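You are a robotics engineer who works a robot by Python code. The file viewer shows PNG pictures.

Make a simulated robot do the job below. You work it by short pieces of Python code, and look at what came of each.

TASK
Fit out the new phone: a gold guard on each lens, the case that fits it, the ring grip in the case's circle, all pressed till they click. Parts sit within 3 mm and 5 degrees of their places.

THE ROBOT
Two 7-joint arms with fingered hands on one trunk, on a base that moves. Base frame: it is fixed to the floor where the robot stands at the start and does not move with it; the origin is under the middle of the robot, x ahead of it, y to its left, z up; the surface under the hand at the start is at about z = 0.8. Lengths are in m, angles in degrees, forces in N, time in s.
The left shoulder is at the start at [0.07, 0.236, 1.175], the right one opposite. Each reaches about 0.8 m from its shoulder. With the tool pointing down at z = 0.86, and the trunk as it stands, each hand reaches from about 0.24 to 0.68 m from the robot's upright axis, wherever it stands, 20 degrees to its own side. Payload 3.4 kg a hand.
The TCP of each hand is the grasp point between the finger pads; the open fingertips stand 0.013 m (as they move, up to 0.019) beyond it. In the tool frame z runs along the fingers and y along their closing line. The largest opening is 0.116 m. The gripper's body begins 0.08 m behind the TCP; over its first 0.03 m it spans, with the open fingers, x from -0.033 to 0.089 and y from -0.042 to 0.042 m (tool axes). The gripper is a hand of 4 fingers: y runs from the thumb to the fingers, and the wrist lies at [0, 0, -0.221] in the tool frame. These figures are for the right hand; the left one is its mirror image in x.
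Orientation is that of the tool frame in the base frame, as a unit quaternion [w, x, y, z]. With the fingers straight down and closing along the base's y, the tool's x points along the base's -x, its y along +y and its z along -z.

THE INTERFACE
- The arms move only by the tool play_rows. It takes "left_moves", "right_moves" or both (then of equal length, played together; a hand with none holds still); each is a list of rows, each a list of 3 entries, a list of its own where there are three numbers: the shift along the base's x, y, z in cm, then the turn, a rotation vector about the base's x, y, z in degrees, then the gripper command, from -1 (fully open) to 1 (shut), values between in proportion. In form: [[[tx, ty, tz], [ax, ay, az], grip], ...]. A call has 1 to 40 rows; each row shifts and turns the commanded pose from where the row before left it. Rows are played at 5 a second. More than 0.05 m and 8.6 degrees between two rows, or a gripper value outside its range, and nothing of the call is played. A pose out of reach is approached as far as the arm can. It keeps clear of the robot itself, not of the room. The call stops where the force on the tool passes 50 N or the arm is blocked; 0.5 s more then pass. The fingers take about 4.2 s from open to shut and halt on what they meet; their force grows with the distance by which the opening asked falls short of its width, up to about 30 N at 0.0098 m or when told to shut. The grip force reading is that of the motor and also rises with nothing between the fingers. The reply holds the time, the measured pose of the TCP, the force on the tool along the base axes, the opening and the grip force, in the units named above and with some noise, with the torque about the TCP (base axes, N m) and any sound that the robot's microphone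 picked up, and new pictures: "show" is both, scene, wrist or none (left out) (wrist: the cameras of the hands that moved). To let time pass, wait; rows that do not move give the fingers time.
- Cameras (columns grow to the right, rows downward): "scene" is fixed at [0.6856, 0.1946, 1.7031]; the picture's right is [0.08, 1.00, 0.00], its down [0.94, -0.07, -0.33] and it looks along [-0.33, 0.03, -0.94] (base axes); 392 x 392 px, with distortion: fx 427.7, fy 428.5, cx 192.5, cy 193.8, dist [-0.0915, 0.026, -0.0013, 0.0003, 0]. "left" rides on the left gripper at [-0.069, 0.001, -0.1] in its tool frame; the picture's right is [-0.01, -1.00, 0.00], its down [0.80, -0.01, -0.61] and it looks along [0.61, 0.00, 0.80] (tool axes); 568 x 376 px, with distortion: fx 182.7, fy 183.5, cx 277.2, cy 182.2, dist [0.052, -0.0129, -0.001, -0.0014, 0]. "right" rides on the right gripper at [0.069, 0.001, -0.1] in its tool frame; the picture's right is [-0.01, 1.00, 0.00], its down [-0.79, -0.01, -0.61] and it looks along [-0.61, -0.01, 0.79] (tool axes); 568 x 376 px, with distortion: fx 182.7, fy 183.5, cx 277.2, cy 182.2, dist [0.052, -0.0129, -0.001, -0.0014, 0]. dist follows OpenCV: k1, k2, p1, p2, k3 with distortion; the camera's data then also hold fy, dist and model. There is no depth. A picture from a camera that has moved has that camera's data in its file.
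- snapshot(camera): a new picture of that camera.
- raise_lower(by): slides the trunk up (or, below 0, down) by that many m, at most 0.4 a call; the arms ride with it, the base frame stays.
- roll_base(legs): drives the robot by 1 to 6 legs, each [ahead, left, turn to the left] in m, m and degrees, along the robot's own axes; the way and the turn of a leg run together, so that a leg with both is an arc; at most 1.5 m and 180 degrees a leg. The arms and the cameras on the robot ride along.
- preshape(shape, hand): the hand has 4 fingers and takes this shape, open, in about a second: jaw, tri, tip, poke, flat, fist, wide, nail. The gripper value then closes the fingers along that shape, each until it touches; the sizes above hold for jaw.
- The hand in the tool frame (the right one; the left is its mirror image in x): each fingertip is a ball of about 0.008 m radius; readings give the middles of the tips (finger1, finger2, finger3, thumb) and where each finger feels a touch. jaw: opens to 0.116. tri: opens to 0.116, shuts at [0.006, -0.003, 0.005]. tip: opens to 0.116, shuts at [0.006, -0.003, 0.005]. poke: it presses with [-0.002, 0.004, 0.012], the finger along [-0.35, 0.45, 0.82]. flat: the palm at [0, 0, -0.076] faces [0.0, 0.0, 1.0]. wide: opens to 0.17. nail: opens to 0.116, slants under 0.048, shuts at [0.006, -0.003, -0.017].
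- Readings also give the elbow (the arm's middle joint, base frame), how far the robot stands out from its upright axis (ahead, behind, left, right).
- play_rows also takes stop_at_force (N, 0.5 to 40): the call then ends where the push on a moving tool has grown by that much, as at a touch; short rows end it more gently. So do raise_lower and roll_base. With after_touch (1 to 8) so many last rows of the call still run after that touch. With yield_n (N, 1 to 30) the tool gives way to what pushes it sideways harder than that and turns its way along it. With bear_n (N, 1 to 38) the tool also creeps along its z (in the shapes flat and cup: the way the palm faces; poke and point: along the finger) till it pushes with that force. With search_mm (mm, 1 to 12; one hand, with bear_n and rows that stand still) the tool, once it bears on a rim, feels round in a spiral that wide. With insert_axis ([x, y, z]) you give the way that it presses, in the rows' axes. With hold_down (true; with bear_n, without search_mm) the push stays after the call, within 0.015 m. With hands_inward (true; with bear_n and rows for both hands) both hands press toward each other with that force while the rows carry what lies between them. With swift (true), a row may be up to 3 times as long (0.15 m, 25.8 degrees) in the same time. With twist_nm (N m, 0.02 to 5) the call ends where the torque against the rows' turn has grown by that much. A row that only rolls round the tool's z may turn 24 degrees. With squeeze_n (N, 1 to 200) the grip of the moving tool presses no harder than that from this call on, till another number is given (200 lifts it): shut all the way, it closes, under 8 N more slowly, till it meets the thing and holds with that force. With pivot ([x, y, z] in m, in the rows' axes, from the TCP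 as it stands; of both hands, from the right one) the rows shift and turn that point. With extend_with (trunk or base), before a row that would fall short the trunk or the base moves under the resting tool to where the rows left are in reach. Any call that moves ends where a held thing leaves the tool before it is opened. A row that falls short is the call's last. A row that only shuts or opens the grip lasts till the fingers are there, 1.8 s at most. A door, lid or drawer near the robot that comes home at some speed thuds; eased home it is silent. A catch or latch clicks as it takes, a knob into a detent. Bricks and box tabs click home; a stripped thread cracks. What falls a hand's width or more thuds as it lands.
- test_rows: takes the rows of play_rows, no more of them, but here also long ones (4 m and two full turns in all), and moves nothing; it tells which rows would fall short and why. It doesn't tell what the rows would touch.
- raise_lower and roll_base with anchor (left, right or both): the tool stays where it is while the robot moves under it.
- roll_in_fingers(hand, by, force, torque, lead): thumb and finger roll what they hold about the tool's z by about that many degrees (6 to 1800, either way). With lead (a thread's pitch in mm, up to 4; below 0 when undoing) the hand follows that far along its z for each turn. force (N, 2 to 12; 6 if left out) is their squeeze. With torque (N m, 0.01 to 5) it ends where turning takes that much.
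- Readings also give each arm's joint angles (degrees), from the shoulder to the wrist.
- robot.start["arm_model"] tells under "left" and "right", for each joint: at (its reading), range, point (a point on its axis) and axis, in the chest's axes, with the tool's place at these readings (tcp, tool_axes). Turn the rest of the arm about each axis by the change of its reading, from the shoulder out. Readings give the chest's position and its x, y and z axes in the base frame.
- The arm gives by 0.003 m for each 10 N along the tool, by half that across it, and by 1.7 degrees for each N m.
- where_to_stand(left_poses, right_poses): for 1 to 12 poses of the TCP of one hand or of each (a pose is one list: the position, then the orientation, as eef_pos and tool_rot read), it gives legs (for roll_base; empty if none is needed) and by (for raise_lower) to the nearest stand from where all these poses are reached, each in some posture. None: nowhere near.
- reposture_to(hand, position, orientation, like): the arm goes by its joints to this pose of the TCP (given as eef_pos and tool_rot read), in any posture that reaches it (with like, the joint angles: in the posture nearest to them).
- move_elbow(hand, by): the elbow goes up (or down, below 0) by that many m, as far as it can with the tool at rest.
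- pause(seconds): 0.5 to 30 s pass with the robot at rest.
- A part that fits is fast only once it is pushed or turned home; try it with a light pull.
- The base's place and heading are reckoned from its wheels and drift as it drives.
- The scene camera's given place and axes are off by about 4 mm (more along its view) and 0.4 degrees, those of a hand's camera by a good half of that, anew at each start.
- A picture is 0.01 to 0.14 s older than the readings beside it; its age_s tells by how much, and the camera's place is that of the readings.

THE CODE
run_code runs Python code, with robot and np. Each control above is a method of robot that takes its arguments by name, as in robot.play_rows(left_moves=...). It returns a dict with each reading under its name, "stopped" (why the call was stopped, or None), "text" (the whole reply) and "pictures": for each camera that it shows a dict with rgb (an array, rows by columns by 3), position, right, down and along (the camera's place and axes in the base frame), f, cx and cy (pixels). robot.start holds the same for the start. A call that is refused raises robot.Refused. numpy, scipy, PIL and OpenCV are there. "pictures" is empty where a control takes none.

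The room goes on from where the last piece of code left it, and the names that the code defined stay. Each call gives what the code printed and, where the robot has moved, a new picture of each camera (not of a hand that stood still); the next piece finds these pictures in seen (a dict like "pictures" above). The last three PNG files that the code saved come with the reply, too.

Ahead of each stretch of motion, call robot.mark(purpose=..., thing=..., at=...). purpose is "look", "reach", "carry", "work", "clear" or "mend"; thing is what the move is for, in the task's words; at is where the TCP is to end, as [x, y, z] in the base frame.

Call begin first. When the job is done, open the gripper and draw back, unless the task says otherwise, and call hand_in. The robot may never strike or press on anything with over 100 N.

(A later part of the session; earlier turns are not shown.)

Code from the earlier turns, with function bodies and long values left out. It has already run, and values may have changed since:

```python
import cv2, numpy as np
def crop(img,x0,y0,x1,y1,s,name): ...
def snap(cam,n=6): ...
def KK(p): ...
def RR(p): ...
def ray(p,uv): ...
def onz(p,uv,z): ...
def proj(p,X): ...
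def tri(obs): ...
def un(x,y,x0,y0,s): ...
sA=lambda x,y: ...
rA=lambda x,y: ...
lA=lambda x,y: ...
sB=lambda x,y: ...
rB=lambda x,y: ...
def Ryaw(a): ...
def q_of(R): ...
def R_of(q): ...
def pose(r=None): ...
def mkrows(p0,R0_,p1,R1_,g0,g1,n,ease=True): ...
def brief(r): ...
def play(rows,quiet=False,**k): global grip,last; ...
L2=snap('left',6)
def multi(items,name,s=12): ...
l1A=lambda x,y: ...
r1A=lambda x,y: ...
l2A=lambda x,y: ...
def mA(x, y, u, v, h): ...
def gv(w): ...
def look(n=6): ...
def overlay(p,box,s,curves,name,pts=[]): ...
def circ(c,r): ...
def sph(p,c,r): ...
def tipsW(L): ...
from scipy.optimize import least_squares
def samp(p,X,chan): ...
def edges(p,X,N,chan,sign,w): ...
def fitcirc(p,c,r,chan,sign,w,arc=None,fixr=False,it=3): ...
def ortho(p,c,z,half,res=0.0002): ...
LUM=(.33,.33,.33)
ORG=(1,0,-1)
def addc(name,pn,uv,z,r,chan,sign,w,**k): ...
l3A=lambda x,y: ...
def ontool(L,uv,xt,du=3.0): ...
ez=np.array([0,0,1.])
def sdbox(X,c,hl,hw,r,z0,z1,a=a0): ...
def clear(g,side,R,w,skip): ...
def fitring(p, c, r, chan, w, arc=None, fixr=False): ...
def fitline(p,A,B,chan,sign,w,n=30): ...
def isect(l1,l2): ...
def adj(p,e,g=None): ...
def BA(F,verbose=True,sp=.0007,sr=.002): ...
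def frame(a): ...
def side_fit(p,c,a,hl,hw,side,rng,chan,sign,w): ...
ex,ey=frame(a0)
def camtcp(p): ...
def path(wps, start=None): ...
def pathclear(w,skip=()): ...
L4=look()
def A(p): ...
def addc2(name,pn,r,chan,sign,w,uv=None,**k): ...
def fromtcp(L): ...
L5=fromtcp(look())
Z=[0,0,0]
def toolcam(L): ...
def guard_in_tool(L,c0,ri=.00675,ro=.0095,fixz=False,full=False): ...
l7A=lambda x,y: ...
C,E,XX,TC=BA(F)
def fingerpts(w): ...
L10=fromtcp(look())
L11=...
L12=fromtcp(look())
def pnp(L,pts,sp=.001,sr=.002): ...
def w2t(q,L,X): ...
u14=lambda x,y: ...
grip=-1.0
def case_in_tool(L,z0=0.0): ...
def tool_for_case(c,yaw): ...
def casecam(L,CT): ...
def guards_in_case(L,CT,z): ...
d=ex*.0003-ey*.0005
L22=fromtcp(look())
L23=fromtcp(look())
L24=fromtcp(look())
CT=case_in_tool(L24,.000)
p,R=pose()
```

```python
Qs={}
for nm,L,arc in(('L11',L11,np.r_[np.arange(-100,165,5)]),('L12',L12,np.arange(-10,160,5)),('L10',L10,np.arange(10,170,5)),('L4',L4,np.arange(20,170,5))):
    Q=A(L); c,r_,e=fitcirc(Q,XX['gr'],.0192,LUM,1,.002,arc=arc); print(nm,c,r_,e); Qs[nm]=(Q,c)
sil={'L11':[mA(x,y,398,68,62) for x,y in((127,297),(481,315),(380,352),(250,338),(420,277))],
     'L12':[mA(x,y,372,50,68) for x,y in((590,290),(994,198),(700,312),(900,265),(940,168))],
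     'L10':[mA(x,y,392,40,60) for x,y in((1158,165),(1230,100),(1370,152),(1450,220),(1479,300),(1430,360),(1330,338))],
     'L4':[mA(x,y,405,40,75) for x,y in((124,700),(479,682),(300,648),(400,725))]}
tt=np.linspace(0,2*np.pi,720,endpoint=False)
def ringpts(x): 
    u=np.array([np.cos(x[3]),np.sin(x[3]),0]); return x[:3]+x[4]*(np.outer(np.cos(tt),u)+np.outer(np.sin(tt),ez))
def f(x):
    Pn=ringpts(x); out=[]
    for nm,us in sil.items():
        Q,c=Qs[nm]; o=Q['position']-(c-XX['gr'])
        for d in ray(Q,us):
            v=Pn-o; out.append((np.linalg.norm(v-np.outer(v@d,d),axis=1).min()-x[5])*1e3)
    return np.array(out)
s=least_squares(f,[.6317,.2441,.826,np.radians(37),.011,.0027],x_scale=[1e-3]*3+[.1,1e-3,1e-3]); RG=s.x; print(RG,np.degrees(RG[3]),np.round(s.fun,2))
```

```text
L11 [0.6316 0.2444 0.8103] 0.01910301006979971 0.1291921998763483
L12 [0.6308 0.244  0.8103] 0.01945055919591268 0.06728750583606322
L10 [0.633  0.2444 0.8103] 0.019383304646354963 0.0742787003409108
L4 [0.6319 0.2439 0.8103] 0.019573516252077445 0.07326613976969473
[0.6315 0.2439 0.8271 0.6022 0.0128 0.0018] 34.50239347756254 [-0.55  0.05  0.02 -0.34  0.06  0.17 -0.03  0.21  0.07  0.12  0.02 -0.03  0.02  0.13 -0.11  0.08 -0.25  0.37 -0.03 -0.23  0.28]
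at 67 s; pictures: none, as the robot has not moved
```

```python
p,R=pose()
robot.mark(purpose="clear",thing="case",at=(p+[0,0,.03]).tolist())
r=play([[[0,0,-.16],Z,grip],[Z,Z,gv(.088)]],quiet=True); print(r['left_eef_pos'],r['left_fingertips'],r.get('left_touch'),r.get('heard'),r['stopped'])
L25=fromtcp(look()); CT=case_in_tool(L25,.000); p,R=pose(); CW=p+R.apply(CT[0]); CRW=R*CT[1]; print('case world',CW,CRW.as_euler('zyx',degrees=True))
circW=CW+CRW.apply([-.0116,0,.001]); print(circW)
Rr=Ryaw(-55.5); RT=np.array([-.019,0,.0065]); tg=RG[:3]-Rr.apply(RT); hv=tg+[0,0,.022]
rows=path([(3,p+[0,0,.026],R,grip),(10,np.r_[(p+(hv-p)*.99)[:2],.876],Ryaw(-54.5),gv(.046)),(4,hv,Rr,gv(.044))])
t=robot.test_rows(left_moves=rows)['text']; print(t, max(np.linalg.norm(x[1]) for x in rows))
```

```text
[0.4913, 0.3532, 0.8444] [[-0.0198, 0.0523, 0.0047], [0.019, 0.0535, 0.0053], [0.0189, -0.0526, 0.0048], [-0.0196, -0.0524, 0.0039]] None None None
case in tool [-0.0001  0.0017  0.001 ] [-0.0058 -0.4052 -0.2974] 0.09104346516237115
case world [0.4912 0.3549 0.8434] [ 6.7209 -0.1793 -0.0751]
[0.4797 0.3536 0.8444]
every row is in reach
left fingertips at the last pose, as now bent (base frame): [[0.676, 0.274, 0.849], [0.654, 0.305, 0.849], [0.568, 0.246, 0.849], [0.589, 0.214, 0.85]] 8.936071082229377
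at 68 s; pictures: scene, left
```

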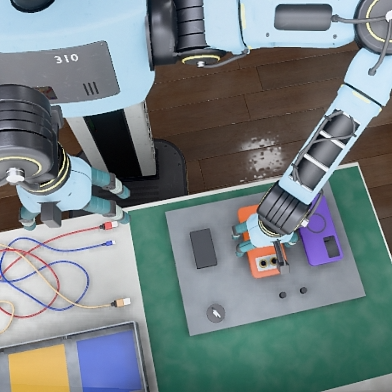

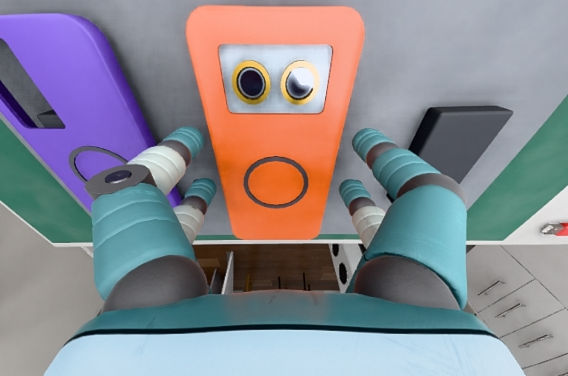

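```python
rows=path([(3,p+[0,0,.028],R,grip),(11,np.r_[(p+(hv-p)*.99)[:2],.878],Ryaw(-54.5),gv(.046)),(4,hv,Rr,gv(.044))])
robot.mark(purpose="reach",thing="ring grip",at=tg.tolist())
r=play(rows)
L26=fromtcp(look()); Q=A(L26)
c,r_,e=fitcirc(Q,XX['gr'],.0193,LUM,1,.003,arc=np.arange(-55-95,-55+96,5)); print(c,r_,e)
overlay(Q,(190,80,370,220),6,[(ringpts(RG),(255,0,0)),(circ(XX['gr'],.0193),(255,255,0))],'a.png')
p,R=pose(); print(R.inv().apply(c-p))
```

```text
clock: 72.1
left_eef_pos: [0.6205, 0.2597, 0.8549]
left_tool_rot: [0.0, 0.466, 0.885, -0.002]
left_contact_force: [0.5, 0.5, 0.4]
left_wrist_torque: [0.0, 0.0, 0.0]
left_gripper_width: 0.044
left_gripper_force: 0.0
left_shape: jaw
left_fingertips: [[-0.0186, 0.0297, 0.0039], [0.0188, 0.0305, 0.0047], [0.0187, -0.0303, 0.0047], [-0.0198, -0.03, 0.0056]]
left_joint angles: [-61.7, 137.5, 34.3, 102.0, 106.8, -52.5, 77.9]
left joints allow a turn about the tool's z of: [250.0, -100.0]
[0.6318 0.2443 0.8103] 0.019048533742029326 0.06188963200324908
[-0.019   0.0008  0.0446]
at 72 s; pictures: scene, left, a.png
```

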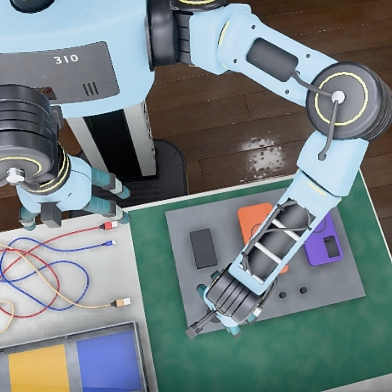

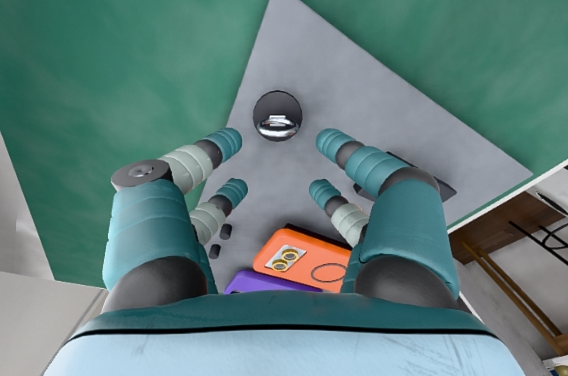

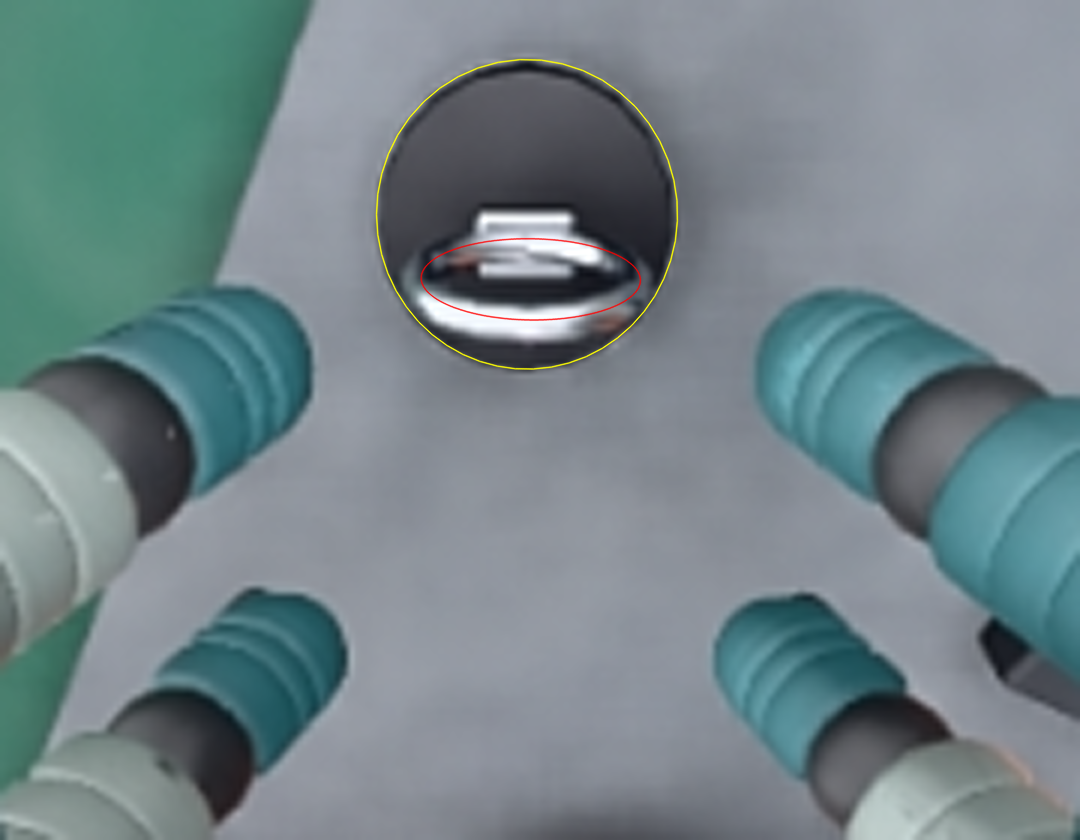

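```python
tg=np.r_[(p+R.apply([0,.0008,0]))[:2],.8333]
r=play(path([(5,tg,R,gv(.040))]))
L27=fromtcp(look()); Q=A(L27)
c,r_,e=fitcirc(Q,XX['gr'],.0193,LUM,1,.003,arc=np.arange(-55-85,-55+86,5)); print(c,r_,e)
p,R=pose(); print(R.inv().apply(c-p))
overlay(Q,(190,80,370,220),6,[(ringpts(RG),(255,0,0)),(tipsW(L27)[[0,3]],(255,255,0))],'a.png');
```

```text
clock: 73.3
left_eef_pos: [0.6225, 0.2603, 0.8327]
left_tool_rot: [0.0, 0.466, 0.885, -0.002]
left_contact_force: [-0.5, 0.6, -0.1]
left_wrist_torque: [0.02, -0.02, 0.02]
left_gripper_width: 0.0409
left_gripper_force: 0.0
left_shape: jaw
left_fingertips: [[-0.0187, 0.0283, 0.0033], [0.019, 0.0292, 0.0048], [0.0192, -0.0281, 0.0051], [-0.0191, -0.0281, 0.0051]]
left_joint angles: [-65.1, 138.8, 34.0, 100.0, 105.9, -49.9, 78.1]
left joints allow a turn about the tool's z of: [250.0, -100.0]
[0.6327 0.2441 0.8103] 0.01887259770939545 0.04994904167150531
[-0.019  -0.0007  0.0224]
at 73 s; pictures: scene, left, a.png
```

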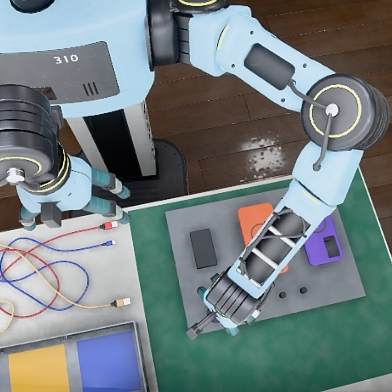

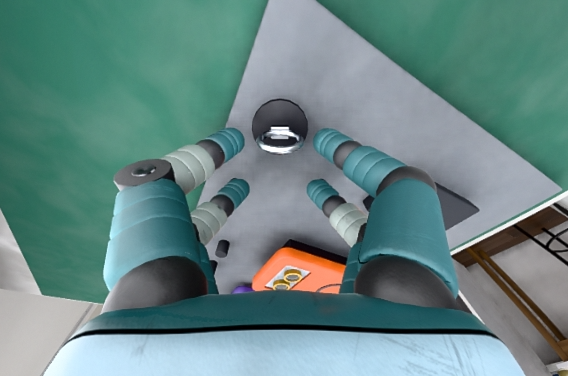

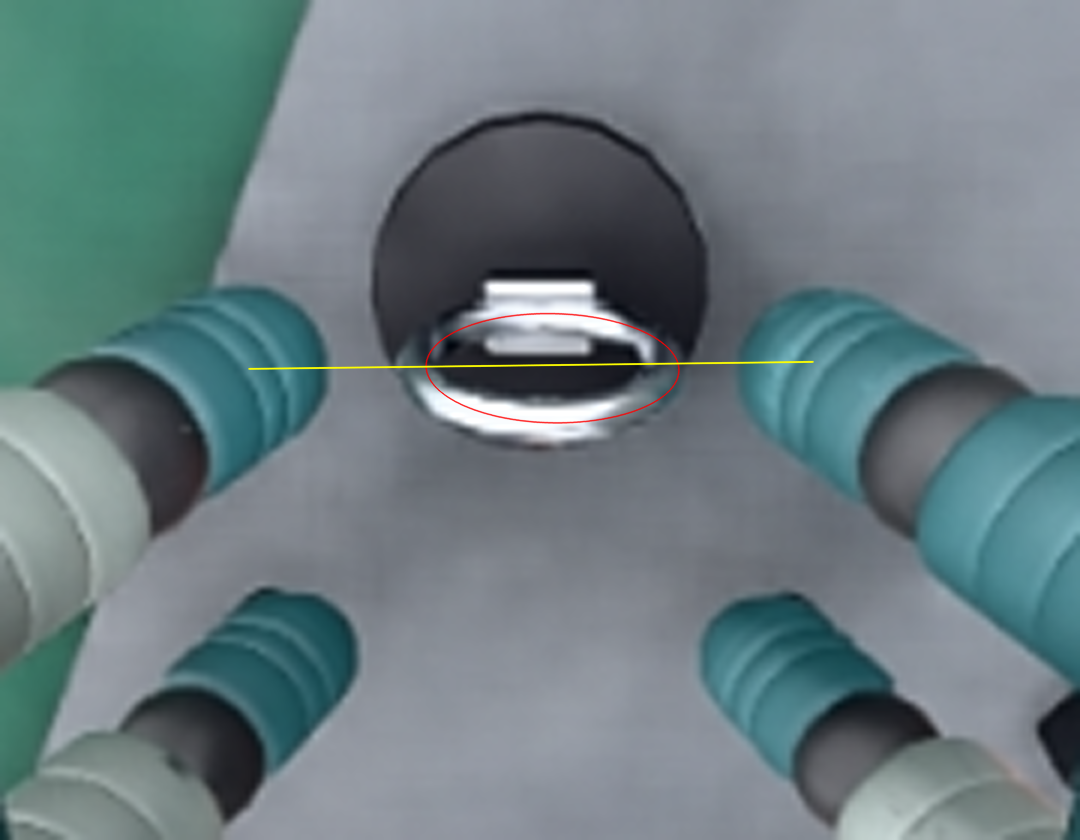

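```python
r=play([[Z,Z,gv(.018)]]*2,squeeze_n=10)
L28=fromtcp(look())
def disc_in_tool(L,z):
    tc=toolcam(L); c,r_,e=fitcirc(tc,[-.019,0,z],.019,LUM,1,.003,arc=np.arange(180-80,180+81,5)); print('disc',c,r_,e); return c
_=disc_in_tool(L27,.0224); DT=disc_in_tool(L28,.0224)
crop(L28['rgb'],210,80,350,190,7,'a.png')
```

```text
clock: 74.9
left_eef_pos: [0.6217, 0.2602, 0.8352]
left_tool_rot: [0.0, 0.466, 0.885, -0.002]
left_contact_force: [0.3, 0.9, 2.5]
left_mean force: [-0.11, -0.19, 0.6]
left_wrist_torque: [-0.01, -0.04, 0.01]
left_gripper_width: 0.0207
left_gripper_force: 9.6
left_shape: jaw
left_fingertips: [[-0.019, 0.0203, 0.0042], [0.0188, 0.0072, 0.0003], [0.0191, -0.0063, 0.0009], [-0.019, -0.0193, 0.0044]]
left_touch: [[-0.0187, 0.0152, 0.0055], -, -, [-0.0182, -0.0138, 0.0063]]
left_joint angles: [-65.0, 138.7, 34.0, 100.1, 105.9, -49.9, 78.1]
left joints allow a turn about the tool's z of: [250.0, -100.0]
disc [-0.0191 -0.0007  0.0224] 0.01885888738510828 0.062440666916911
disc [-0.0194  0.0008  0.0224] 0.018607651040630453 0.060868425996113765
at 75 s; pictures: scene, left, a.png
```

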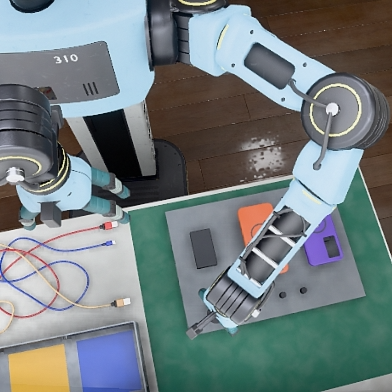

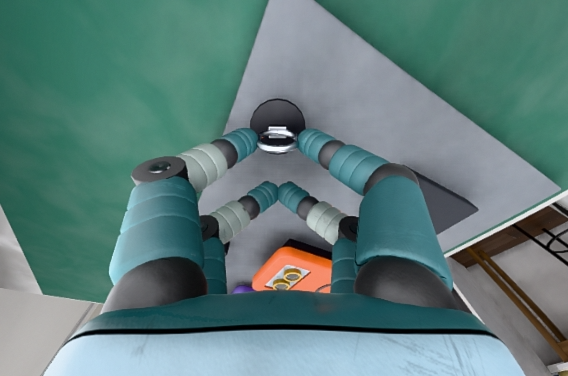

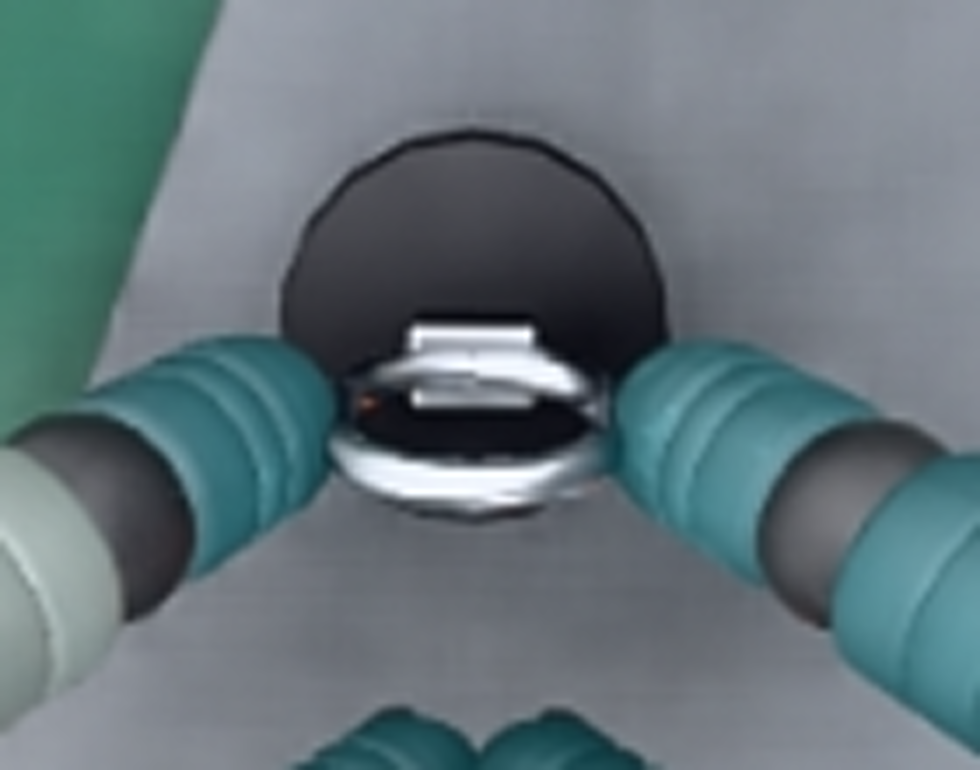

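```python
DT=np.array([-.0189,.0008,.024]); Rp=Ryaw(-83.3); p,R=pose()
tg=np.r_[(circW-Rp.apply(DT))[:2],.8765]
rows=path([(3,p+[0,0,.024],R,grip),(3,p+(tg-p)*[.15,.15,0]+[0,0,.052],Ryaw(-60),grip),(7,tg+(p-tg)*[.04,.04,0]+[0,0,.011],Rp,grip),(3,tg,Rp,grip)])
t=robot.test_rows(left_moves=rows)['text']; print(t)
if t.startswith('every'):
    robot.mark(purpose="carry",thing="ring grip",at=[tg[0],tg[1],.868])
    r=play(rows)
    L29=fromtcp(look()); crop(L29['rgb'],210,70,350,190,7,'a.png')
```

```text
every row is in reach
left fingertips at the last pose, as now bent (base frame): [[0.499, 0.355, 0.87], [0.482, 0.392, 0.874], [0.468, 0.39, 0.874], [0.461, 0.351, 0.87]]
clock: 78.5
left_eef_pos: [0.4781, 0.3719, 0.8743]
left_tool_rot: [0.0, 0.667, 0.745, 0.001]
left_contact_force: [0.0, 0.1, 0.0]
left_wrist_torque: [0.0, 0.03, -0.03]
left_gripper_width: 0.0207
left_gripper_force: 7.9
left_shape: jaw
left_fingertips: [[-0.019, 0.0203, 0.0042], [0.0191, 0.007, 0.0013], [0.0186, -0.0066, 0.0014], [-0.019, -0.0193, 0.0044]]
left_touch: [[-0.0178, 0.0151, 0.0062], -, -, [-0.0186, -0.0128, 0.0065]]
left_joint angles: [-32.3, 68.8, 23.6, 129.8, 69.5, -93.3, 35.4]
left joints allow a turn about the tool's z of: [210.0, -150.0]
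at 78 s; pictures: scene, left, a.png
```

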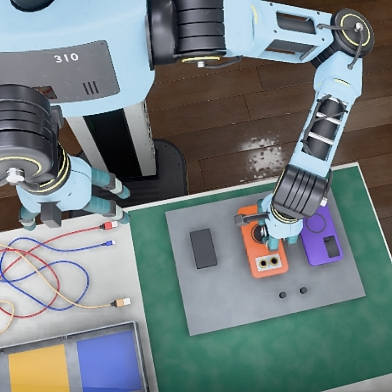

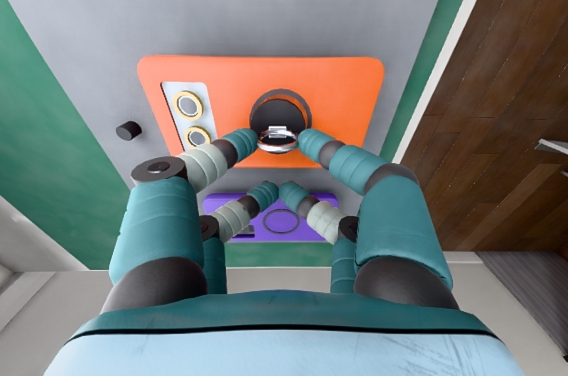

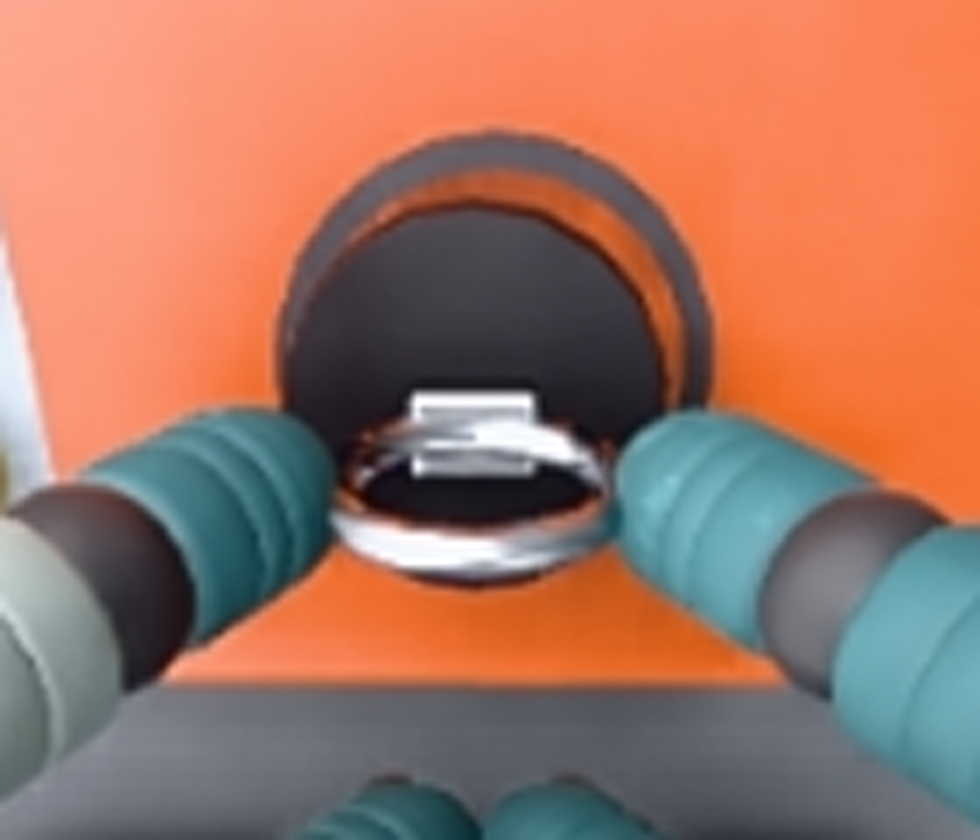

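```python
q=casecam(L25,CT)
print('outer',fitcirc(q,[-.0116,0,.0005],.022,ORG,1,.0015),'inner',fitcirc(q,[-.0116,0,.0005],.0194,ORG,-1,.0015))
def circle_in_tool(L,z):
    tc=toolcam(L)
    o=fitcirc(tc,[-.019,-.001,z],.022,ORG,1,.0025,arc=np.arange(180-85,180+86,5)); print('circle outer',o)
    c=o[0]; cc_=c+[0,.0116,.0005]
    print({s:side_fit(tc,cc_,np.pi/2,.0754,.0376,s,rg,ORG,-1,.004) for s,rg in(('+x',(-.005,.024)),('-x',(-.005,.024)),('-y',(-.03,.008)),('+y',(-.05,.05)))})
    return c
p,R=pose()
for z in(p[2]-.8435,p[2]-.8425): circle_in_tool(L29,z)
for z in(.0235,.0245): disc_in_tool(L28,z)
```

```text
outer (array([-0.0123,  0.    ,  0.0005]), np.float64(0.022460807107654048), np.float64(0.0992520683290761)) inner (array([-0.012 ,  0.    ,  0.0005]), np.float64(0.019098964119862397), np.float64(0.0635683179130743))
circle outer (array([-0.0194, -0.0013,  0.0308]), np.float64(0.022152673533597816), np.float64(0.03660871392148317))
{'+x': (74.7, 89.9, 0.03), '-x': (74.44, 89.61, 0.02), '-y': (37.03, 89.68, 0.04), '+y': (38.29, 89.67, 0.02)}
circle outer (array([-0.019 , -0.0014,  0.0318]), np.float64(0.022324093195426793), np.float64(0.03710353372847648))
{'+x': (75.37, 89.9, 0.03), '-x': (74.93, 89.61, 0.02), '-y': (37.31, 89.69, 0.04), '+y': (38.58, 89.67, 0.02)}
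disc [-0.019   0.0008  0.0235] 0.018776530694737496 0.06168624417892364
disc [-0.0186  0.0008  0.0245] 0.01893007868933587 0.062211836241837445
at 78 s; pictures: none, as the robot has not moved
```

```python
d=R.apply([0,-.0022,0])
r=play([[[d[0]*50,d[1]*50,-.19],Z,grip]]*2,quiet=True); print(r['left_eef_pos'],r['stopped'],r['left_contact_force'])
L30=fromtcp(look()); crop(L30['rgb'],210,70,350,190,7,'a.png')
p,R=pose()
for z in(p[2]-.8432,p[2]-.8422): circle_in_tool(L30,z)
```

```text
[0.4744, 0.3713, 0.8701] None [-0.1, 0.0, -0.1]
circle outer (array([-0.0192,  0.0016,  0.0269]), np.float64(0.022132740211930655), np.float64(0.03508326020115575))
{'+x': (74.53, 89.89, 0.03), '-x': (74.36, 89.61, 0.02), '-y': (36.89, 89.79, 0.03), '+y': (38.3, 89.7, 0.03)}
circle outer (array([-0.0189,  0.0016,  0.0279]), np.float64(0.022309376462741785), np.float64(0.03510530549292838))
{'+x': (75.22, 89.88, 0.03), '-x': (74.85, 89.61, 0.02), '-y': (37.19, 89.8, 0.03), '+y': (38.6, 89.7, 0.03)}
at 79 s; pictures: scene, left, a.png
```

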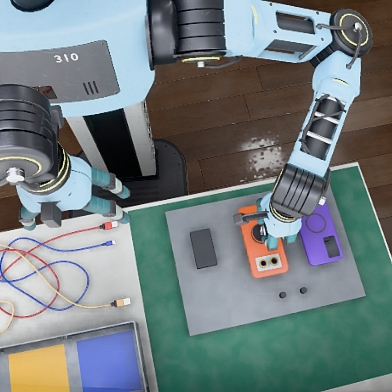

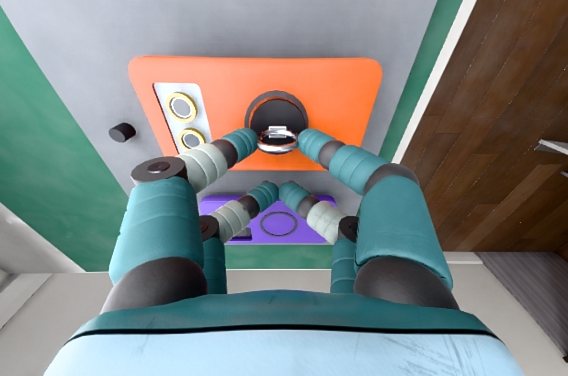

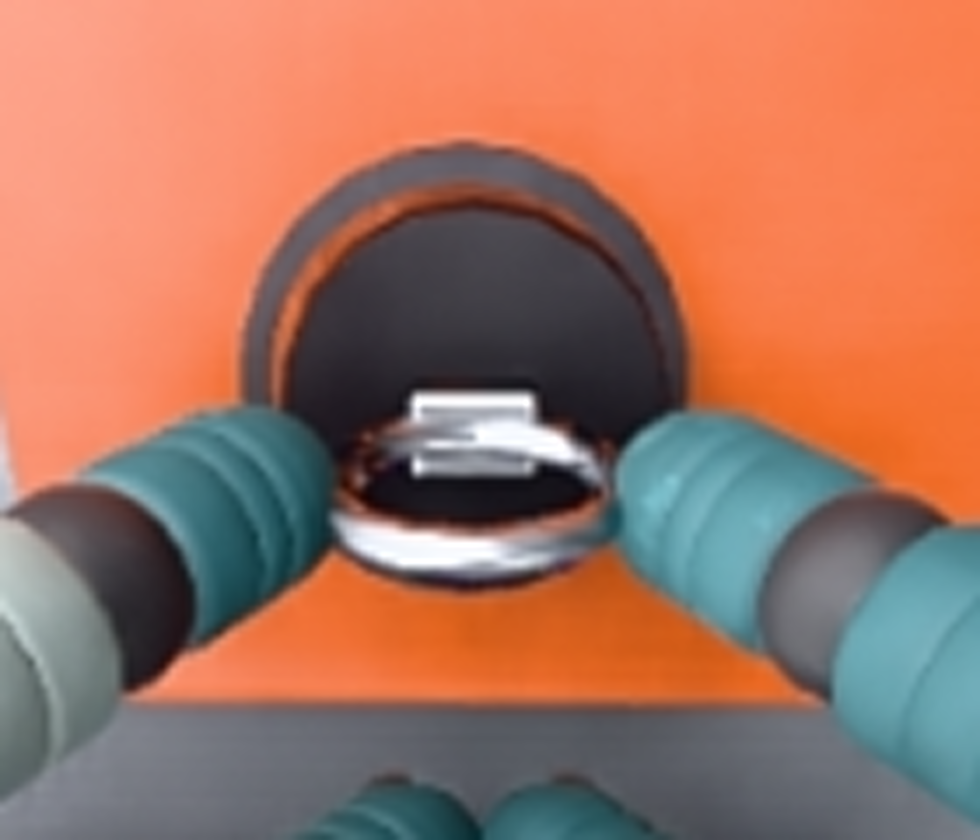

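```python
d=R.apply([0,.0006,0])
robot.mark(purpose="work",thing="ring grip",at=[p[0]+d[0],p[1]+d[1],.868])
r=play([[[d[0]*100,d[1]*100,0],Z,grip]]+[[Z,Z,grip]]*8,bear_n=6)
L31=fromtcp(look()); crop(L31['rgb'],210,70,350,190,7,'a.png')
p,R=pose(); circle_in_tool(L31,p[2]-.842);
```

```text
clock: 81.6
left_eef_pos: [0.4761, 0.37, 0.8681]
left_tool_rot: [0.002, 0.667, 0.745, -0.001]
left_contact_force: [-0.2, 0.5, 5.3]
left_mean force: [0.08, -0.26, 4.53]
left_wrist_torque: [-0.1, 0.02, -0.01]
left_gripper_width: 0.0194
left_gripper_force: 6.5
left_shape: jaw
left_fingertips: [[-0.0188, 0.0195, 0.0043], [0.0191, 0.0079, 0.0011], [0.0184, -0.0084, 0.0014], [-0.019, -0.0178, 0.0032]]
left_touch: [[-0.0177, 0.0138, 0.0066], -, -, [-0.0179, -0.0138, 0.007]]
left_joint angles: [-32.7, 68.4, 22.8, 129.7, 68.6, -92.5, 35.3]
left joints allow a turn about the tool's z of: [210.0, -150.0]
heard: snap
circle outer (array([-0.0181,  0.0005,  0.0261]), np.float64(0.022232075652994267), np.float64(0.03887481789325957))
{'+x': (75.55, 89.94, 0.03), '-x': (75.04, 89.5, 0.01), '-y': (37.51, 89.51, 0.04), '+y': (38.61, 89.63, 0.02)}
at 82 s; pictures: scene, a.png
```

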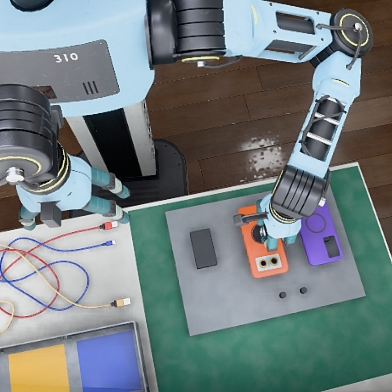

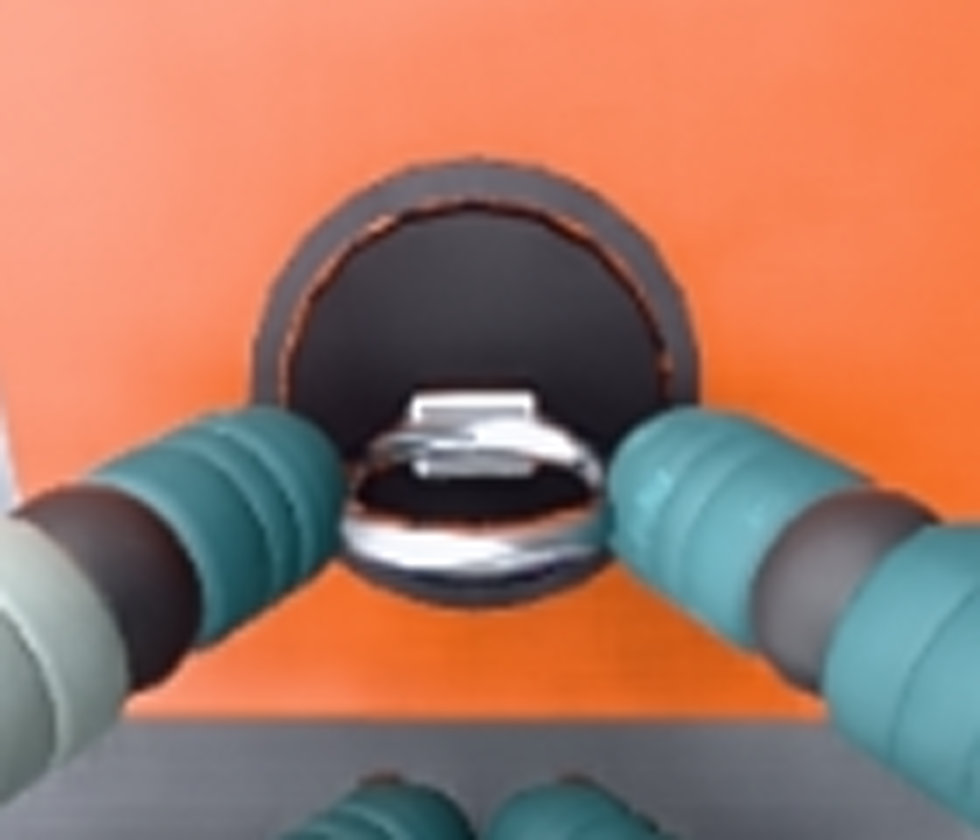

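```python
r=play([[[0,0,.14],Z,grip]]*3+[[Z,Z,grip]]*3)
L32=fromtcp(look()); crop(L32['rgb'],210,70,350,190,7,'a.png')
```

```text
clock: 83.4
left_eef_pos: [0.4764, 0.3717, 0.8702]
left_tool_rot: [0.001, 0.667, 0.745, 0.0]
left_contact_force: [-0.5, -0.2, 0.4]
left_mean force: [-0.24, -0.12, 0.0]
left_wrist_torque: [-0.02, -0.02, -0.01]
left_gripper_width: 0.0196
left_gripper_force: 4.7
left_shape: jaw
left_fingertips: [[-0.0188, 0.0195, 0.0043], [0.0197, 0.0126, 0.0025], [0.0187, -0.0138, 0.0025], [-0.0193, -0.0181, 0.0057]]
left_touch: [[-0.018, 0.0139, 0.0072], -, -, [-0.019, -0.0117, 0.0065]]
left_joint angles: [-32.7, 68.4, 23.2, 130.0, 68.7, -93.0, 35.5]
left joints allow a turn about the tool's z of: [210.0, -150.0]
at 83 s; pictures: scene, a.png
```

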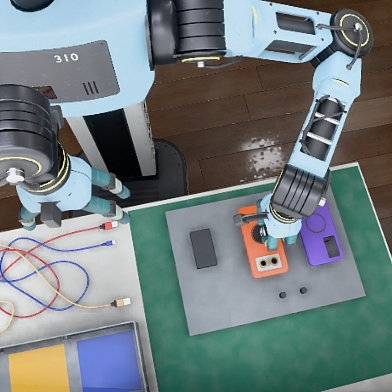

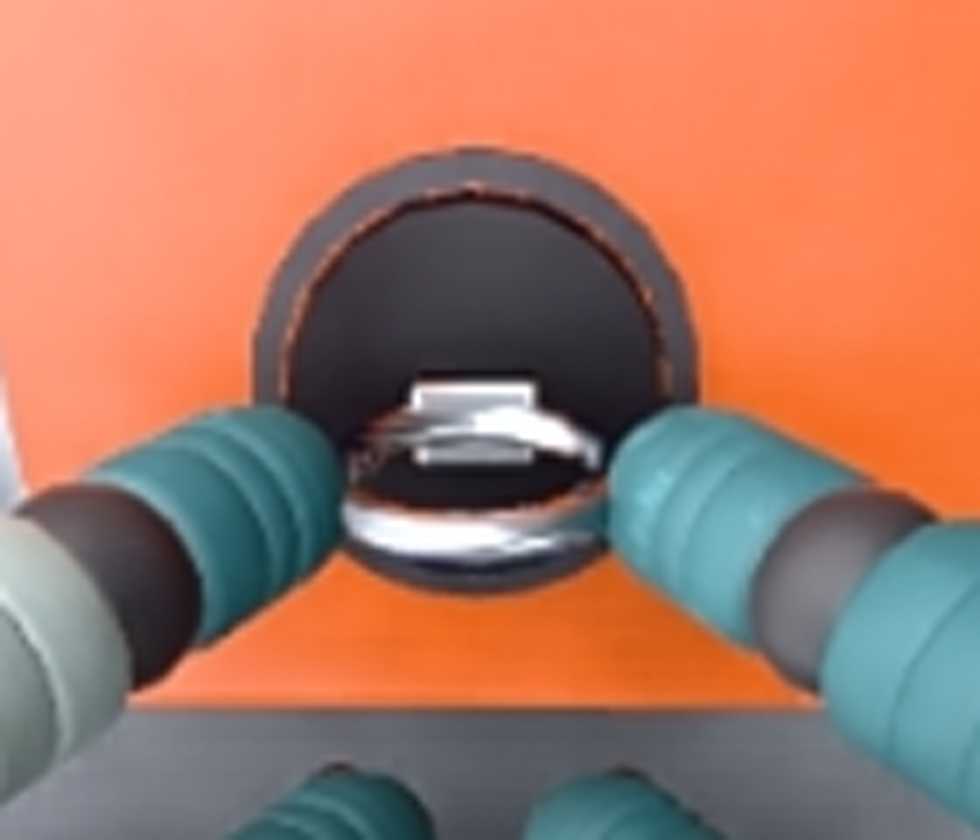

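```python
r=play([[Z,Z,gv(.010)]]+[[[0,0,.11],Z,gv(.010)]]*2+[[Z,Z,gv(.010)]]*3)
L33=fromtcp(look()); crop(L33['rgb'],210,70,350,190,7,'a.png')
```

```text
clock: 84.7
left_eef_pos: [0.477, 0.3717, 0.8726]
left_tool_rot: [0.001, 0.667, 0.745, 0.0]
left_contact_force: [0.8, 0.6, 0.2]
left_mean force: [0.44, -0.27, -0.09]
left_wrist_torque: [0.0, -0.05, -0.03]
left_gripper_width: 0.0174
left_gripper_force: 4.4
left_shape: jaw
left_fingertips: [[-0.0189, 0.0184, 0.0041], [0.0191, 0.0091, 0.002], [0.0185, -0.01, 0.0021], [-0.019, -0.0162, 0.0043]]
left_touch: [[-0.0163, 0.0121, 0.0057], -, -, [-0.0178, -0.0115, 0.0064]]
left_joint angles: [-32.6, 68.3, 23.5, 130.2, 69.0, -93.4, 35.5]
left joints allow a turn about the tool's z of: [210.0, -150.0]
at 85 s; pictures: scene, a.png
```

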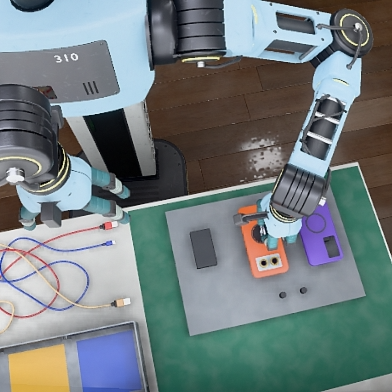

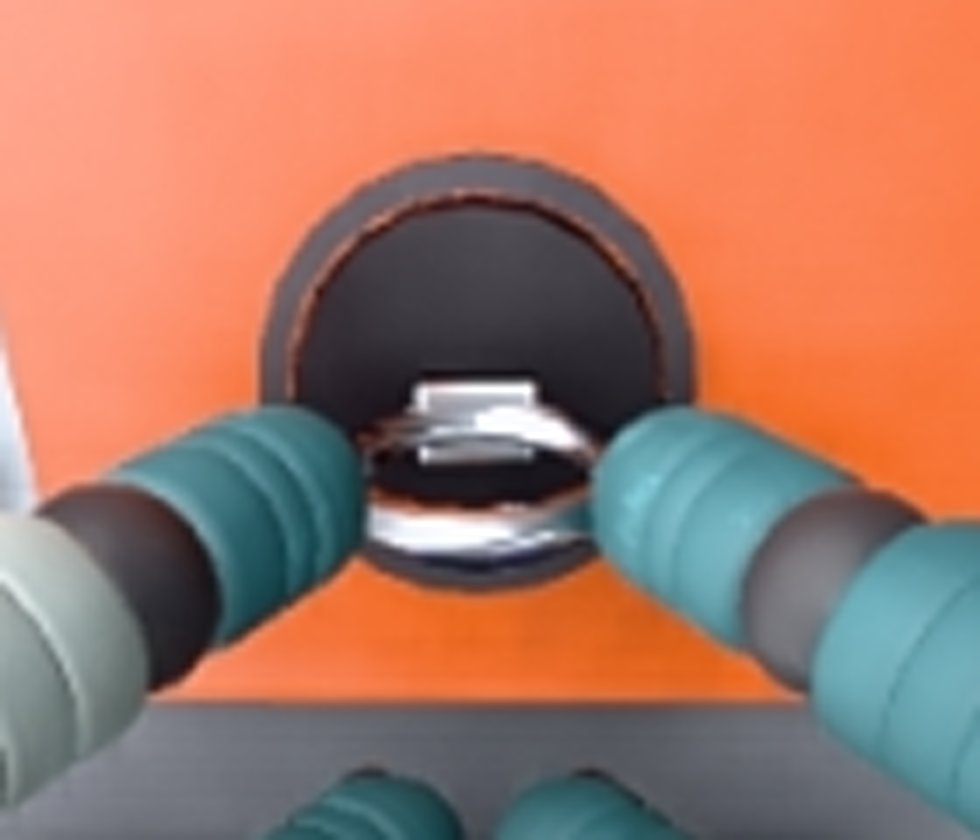

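```python
r=play([[Z,Z,gv(.036)],[[0,0,-.45],Z,gv(.036)],[[0,0,-.45],Z,gv(.036)],[Z,Z,gv(.015)],[Z,Z,gv(.015)]],squeeze_n=7)
if r['stopped'] is None and r['left_fingertips'][0][1]>.018:
    r=play([[[0,0,.12],Z,gv(.015)]]*2+[[Z,Z,gv(.015)]]*3)
L34=fromtcp(look()); crop(L34['rgb'],210,70,350,190,7,'a.png')
```

```text
clock: 87.7
left_eef_pos: [0.4764, 0.3723, 0.8629]
left_tool_rot: [0.001, 0.667, 0.745, 0.0]
left_contact_force: [-0.8, 0.2, -0.9]
left_mean force: [0.0, -0.18, 0.03]
left_wrist_torque: [0.05, -0.01, -0.01]
left_gripper_width: 0.0225
left_gripper_force: 7.3
left_shape: jaw
left_fingertips: [[-0.0189, 0.0213, 0.0041], [0.0192, 0.0077, 0.0005], [0.0192, -0.0092, 0.0015], [-0.0192, -0.0192, 0.0044]]
left_touch: [[-0.0173, 0.0154, 0.0038], -, -, [-0.0188, -0.0139, 0.0044]]
left_joint angles: [-32.9, 68.3, 22.1, 129.6, 67.8, -92.0, 35.3]
left joints allow a turn about the tool's z of: [210.0, -150.0]
clock: 88.8
left_eef_pos: [0.4761, 0.3723, 0.8653]
left_tool_rot: [0.001, 0.667, 0.745, 0.001]
left_contact_force: [0.4, 0.1, -1.0]
left_mean force: [0.43, -0.03, -0.99]
left_wrist_torque: [0.01, -0.04, -0.02]
left_gripper_width: 0.0219
left_gripper_force: 2.8
left_shape: jaw
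left_fingertips: [[-0.0188, 0.0205, 0.0046], [0.0187, 0.0128, 0.0033], [0.0188, -0.0138, 0.0027], [-0.0184, -0.0203, 0.0054]]
left_touch: [[-0.0178, 0.0149, 0.0058], -, -, [-0.0179, -0.0139, 0.0062]]
left_joint angles: [-32.8, 68.2, 22.4, 129.7, 68.0, -92.3, 35.4]
left joints allow a turn about the tool's z of: [210.0, -150.0]
at 89 s; pictures: scene, left, a.png
```

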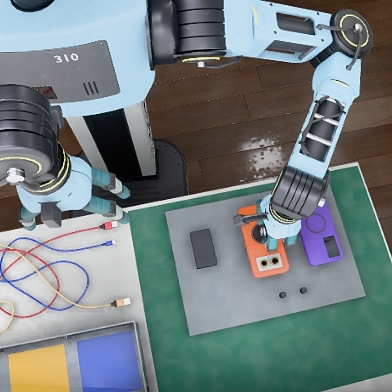

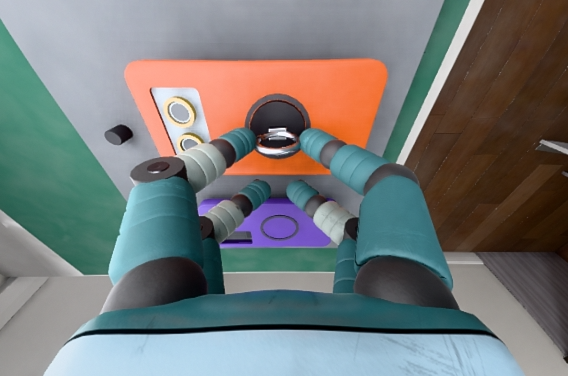

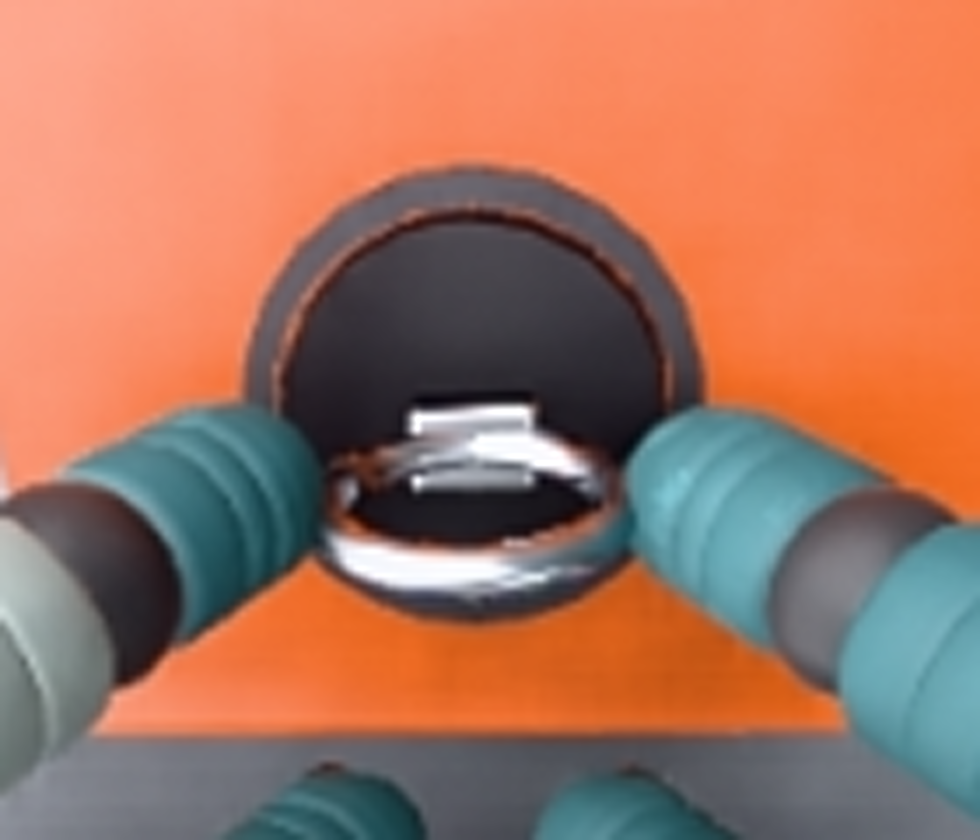

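```python
p,R=pose(); end=np.array([.49,.41,.98])
robot.mark(purpose="clear",thing="ring grip",at=end.tolist())
g_=grip; grip=gv(.045)
rows=[[Z,Z,gv(.045)]]+path([(4,p+[0,0,.04],R,gv(.067)),(9,end,R,-1)])
r=play(rows,squeeze_n=200)
L35=fromtcp(look()); S4=snap('scene',8); R4=snap('right',6)
crop(S4['rgb'],160,170,380,345,5,'a.png'); crop(L35['rgb'],190,20,370,130,6,'b.png'); crop(R4['rgb'],380,0,560,150,6,'c.png')
```

```text
clock: 92.8
left_eef_pos: [0.4902, 0.4085, 0.9801]
left_tool_rot: [0.002, 0.667, 0.745, 0.0]
left_contact_force: [-0.6, -0.9, -0.4]
left_wrist_torque: [0.02, 0.0, 0.0]
left_gripper_width: 0.1158
left_gripper_force: 0.0
left_shape: jaw
left_fingertips: [[-0.0188, 0.0667, 0.0048], [0.0184, 0.0661, 0.005], [0.0187, -0.0659, 0.0048], [-0.0187, -0.0661, 0.0058]]
left_joint angles: [-27.2, 73.1, 40.3, 125.4, 84.1, -108.2, 31.3]
left joints allow a turn about the tool's z of: [200.0, -140.0]
at 93 s; pictures: scene, left, a.png, b.png, c.png
```

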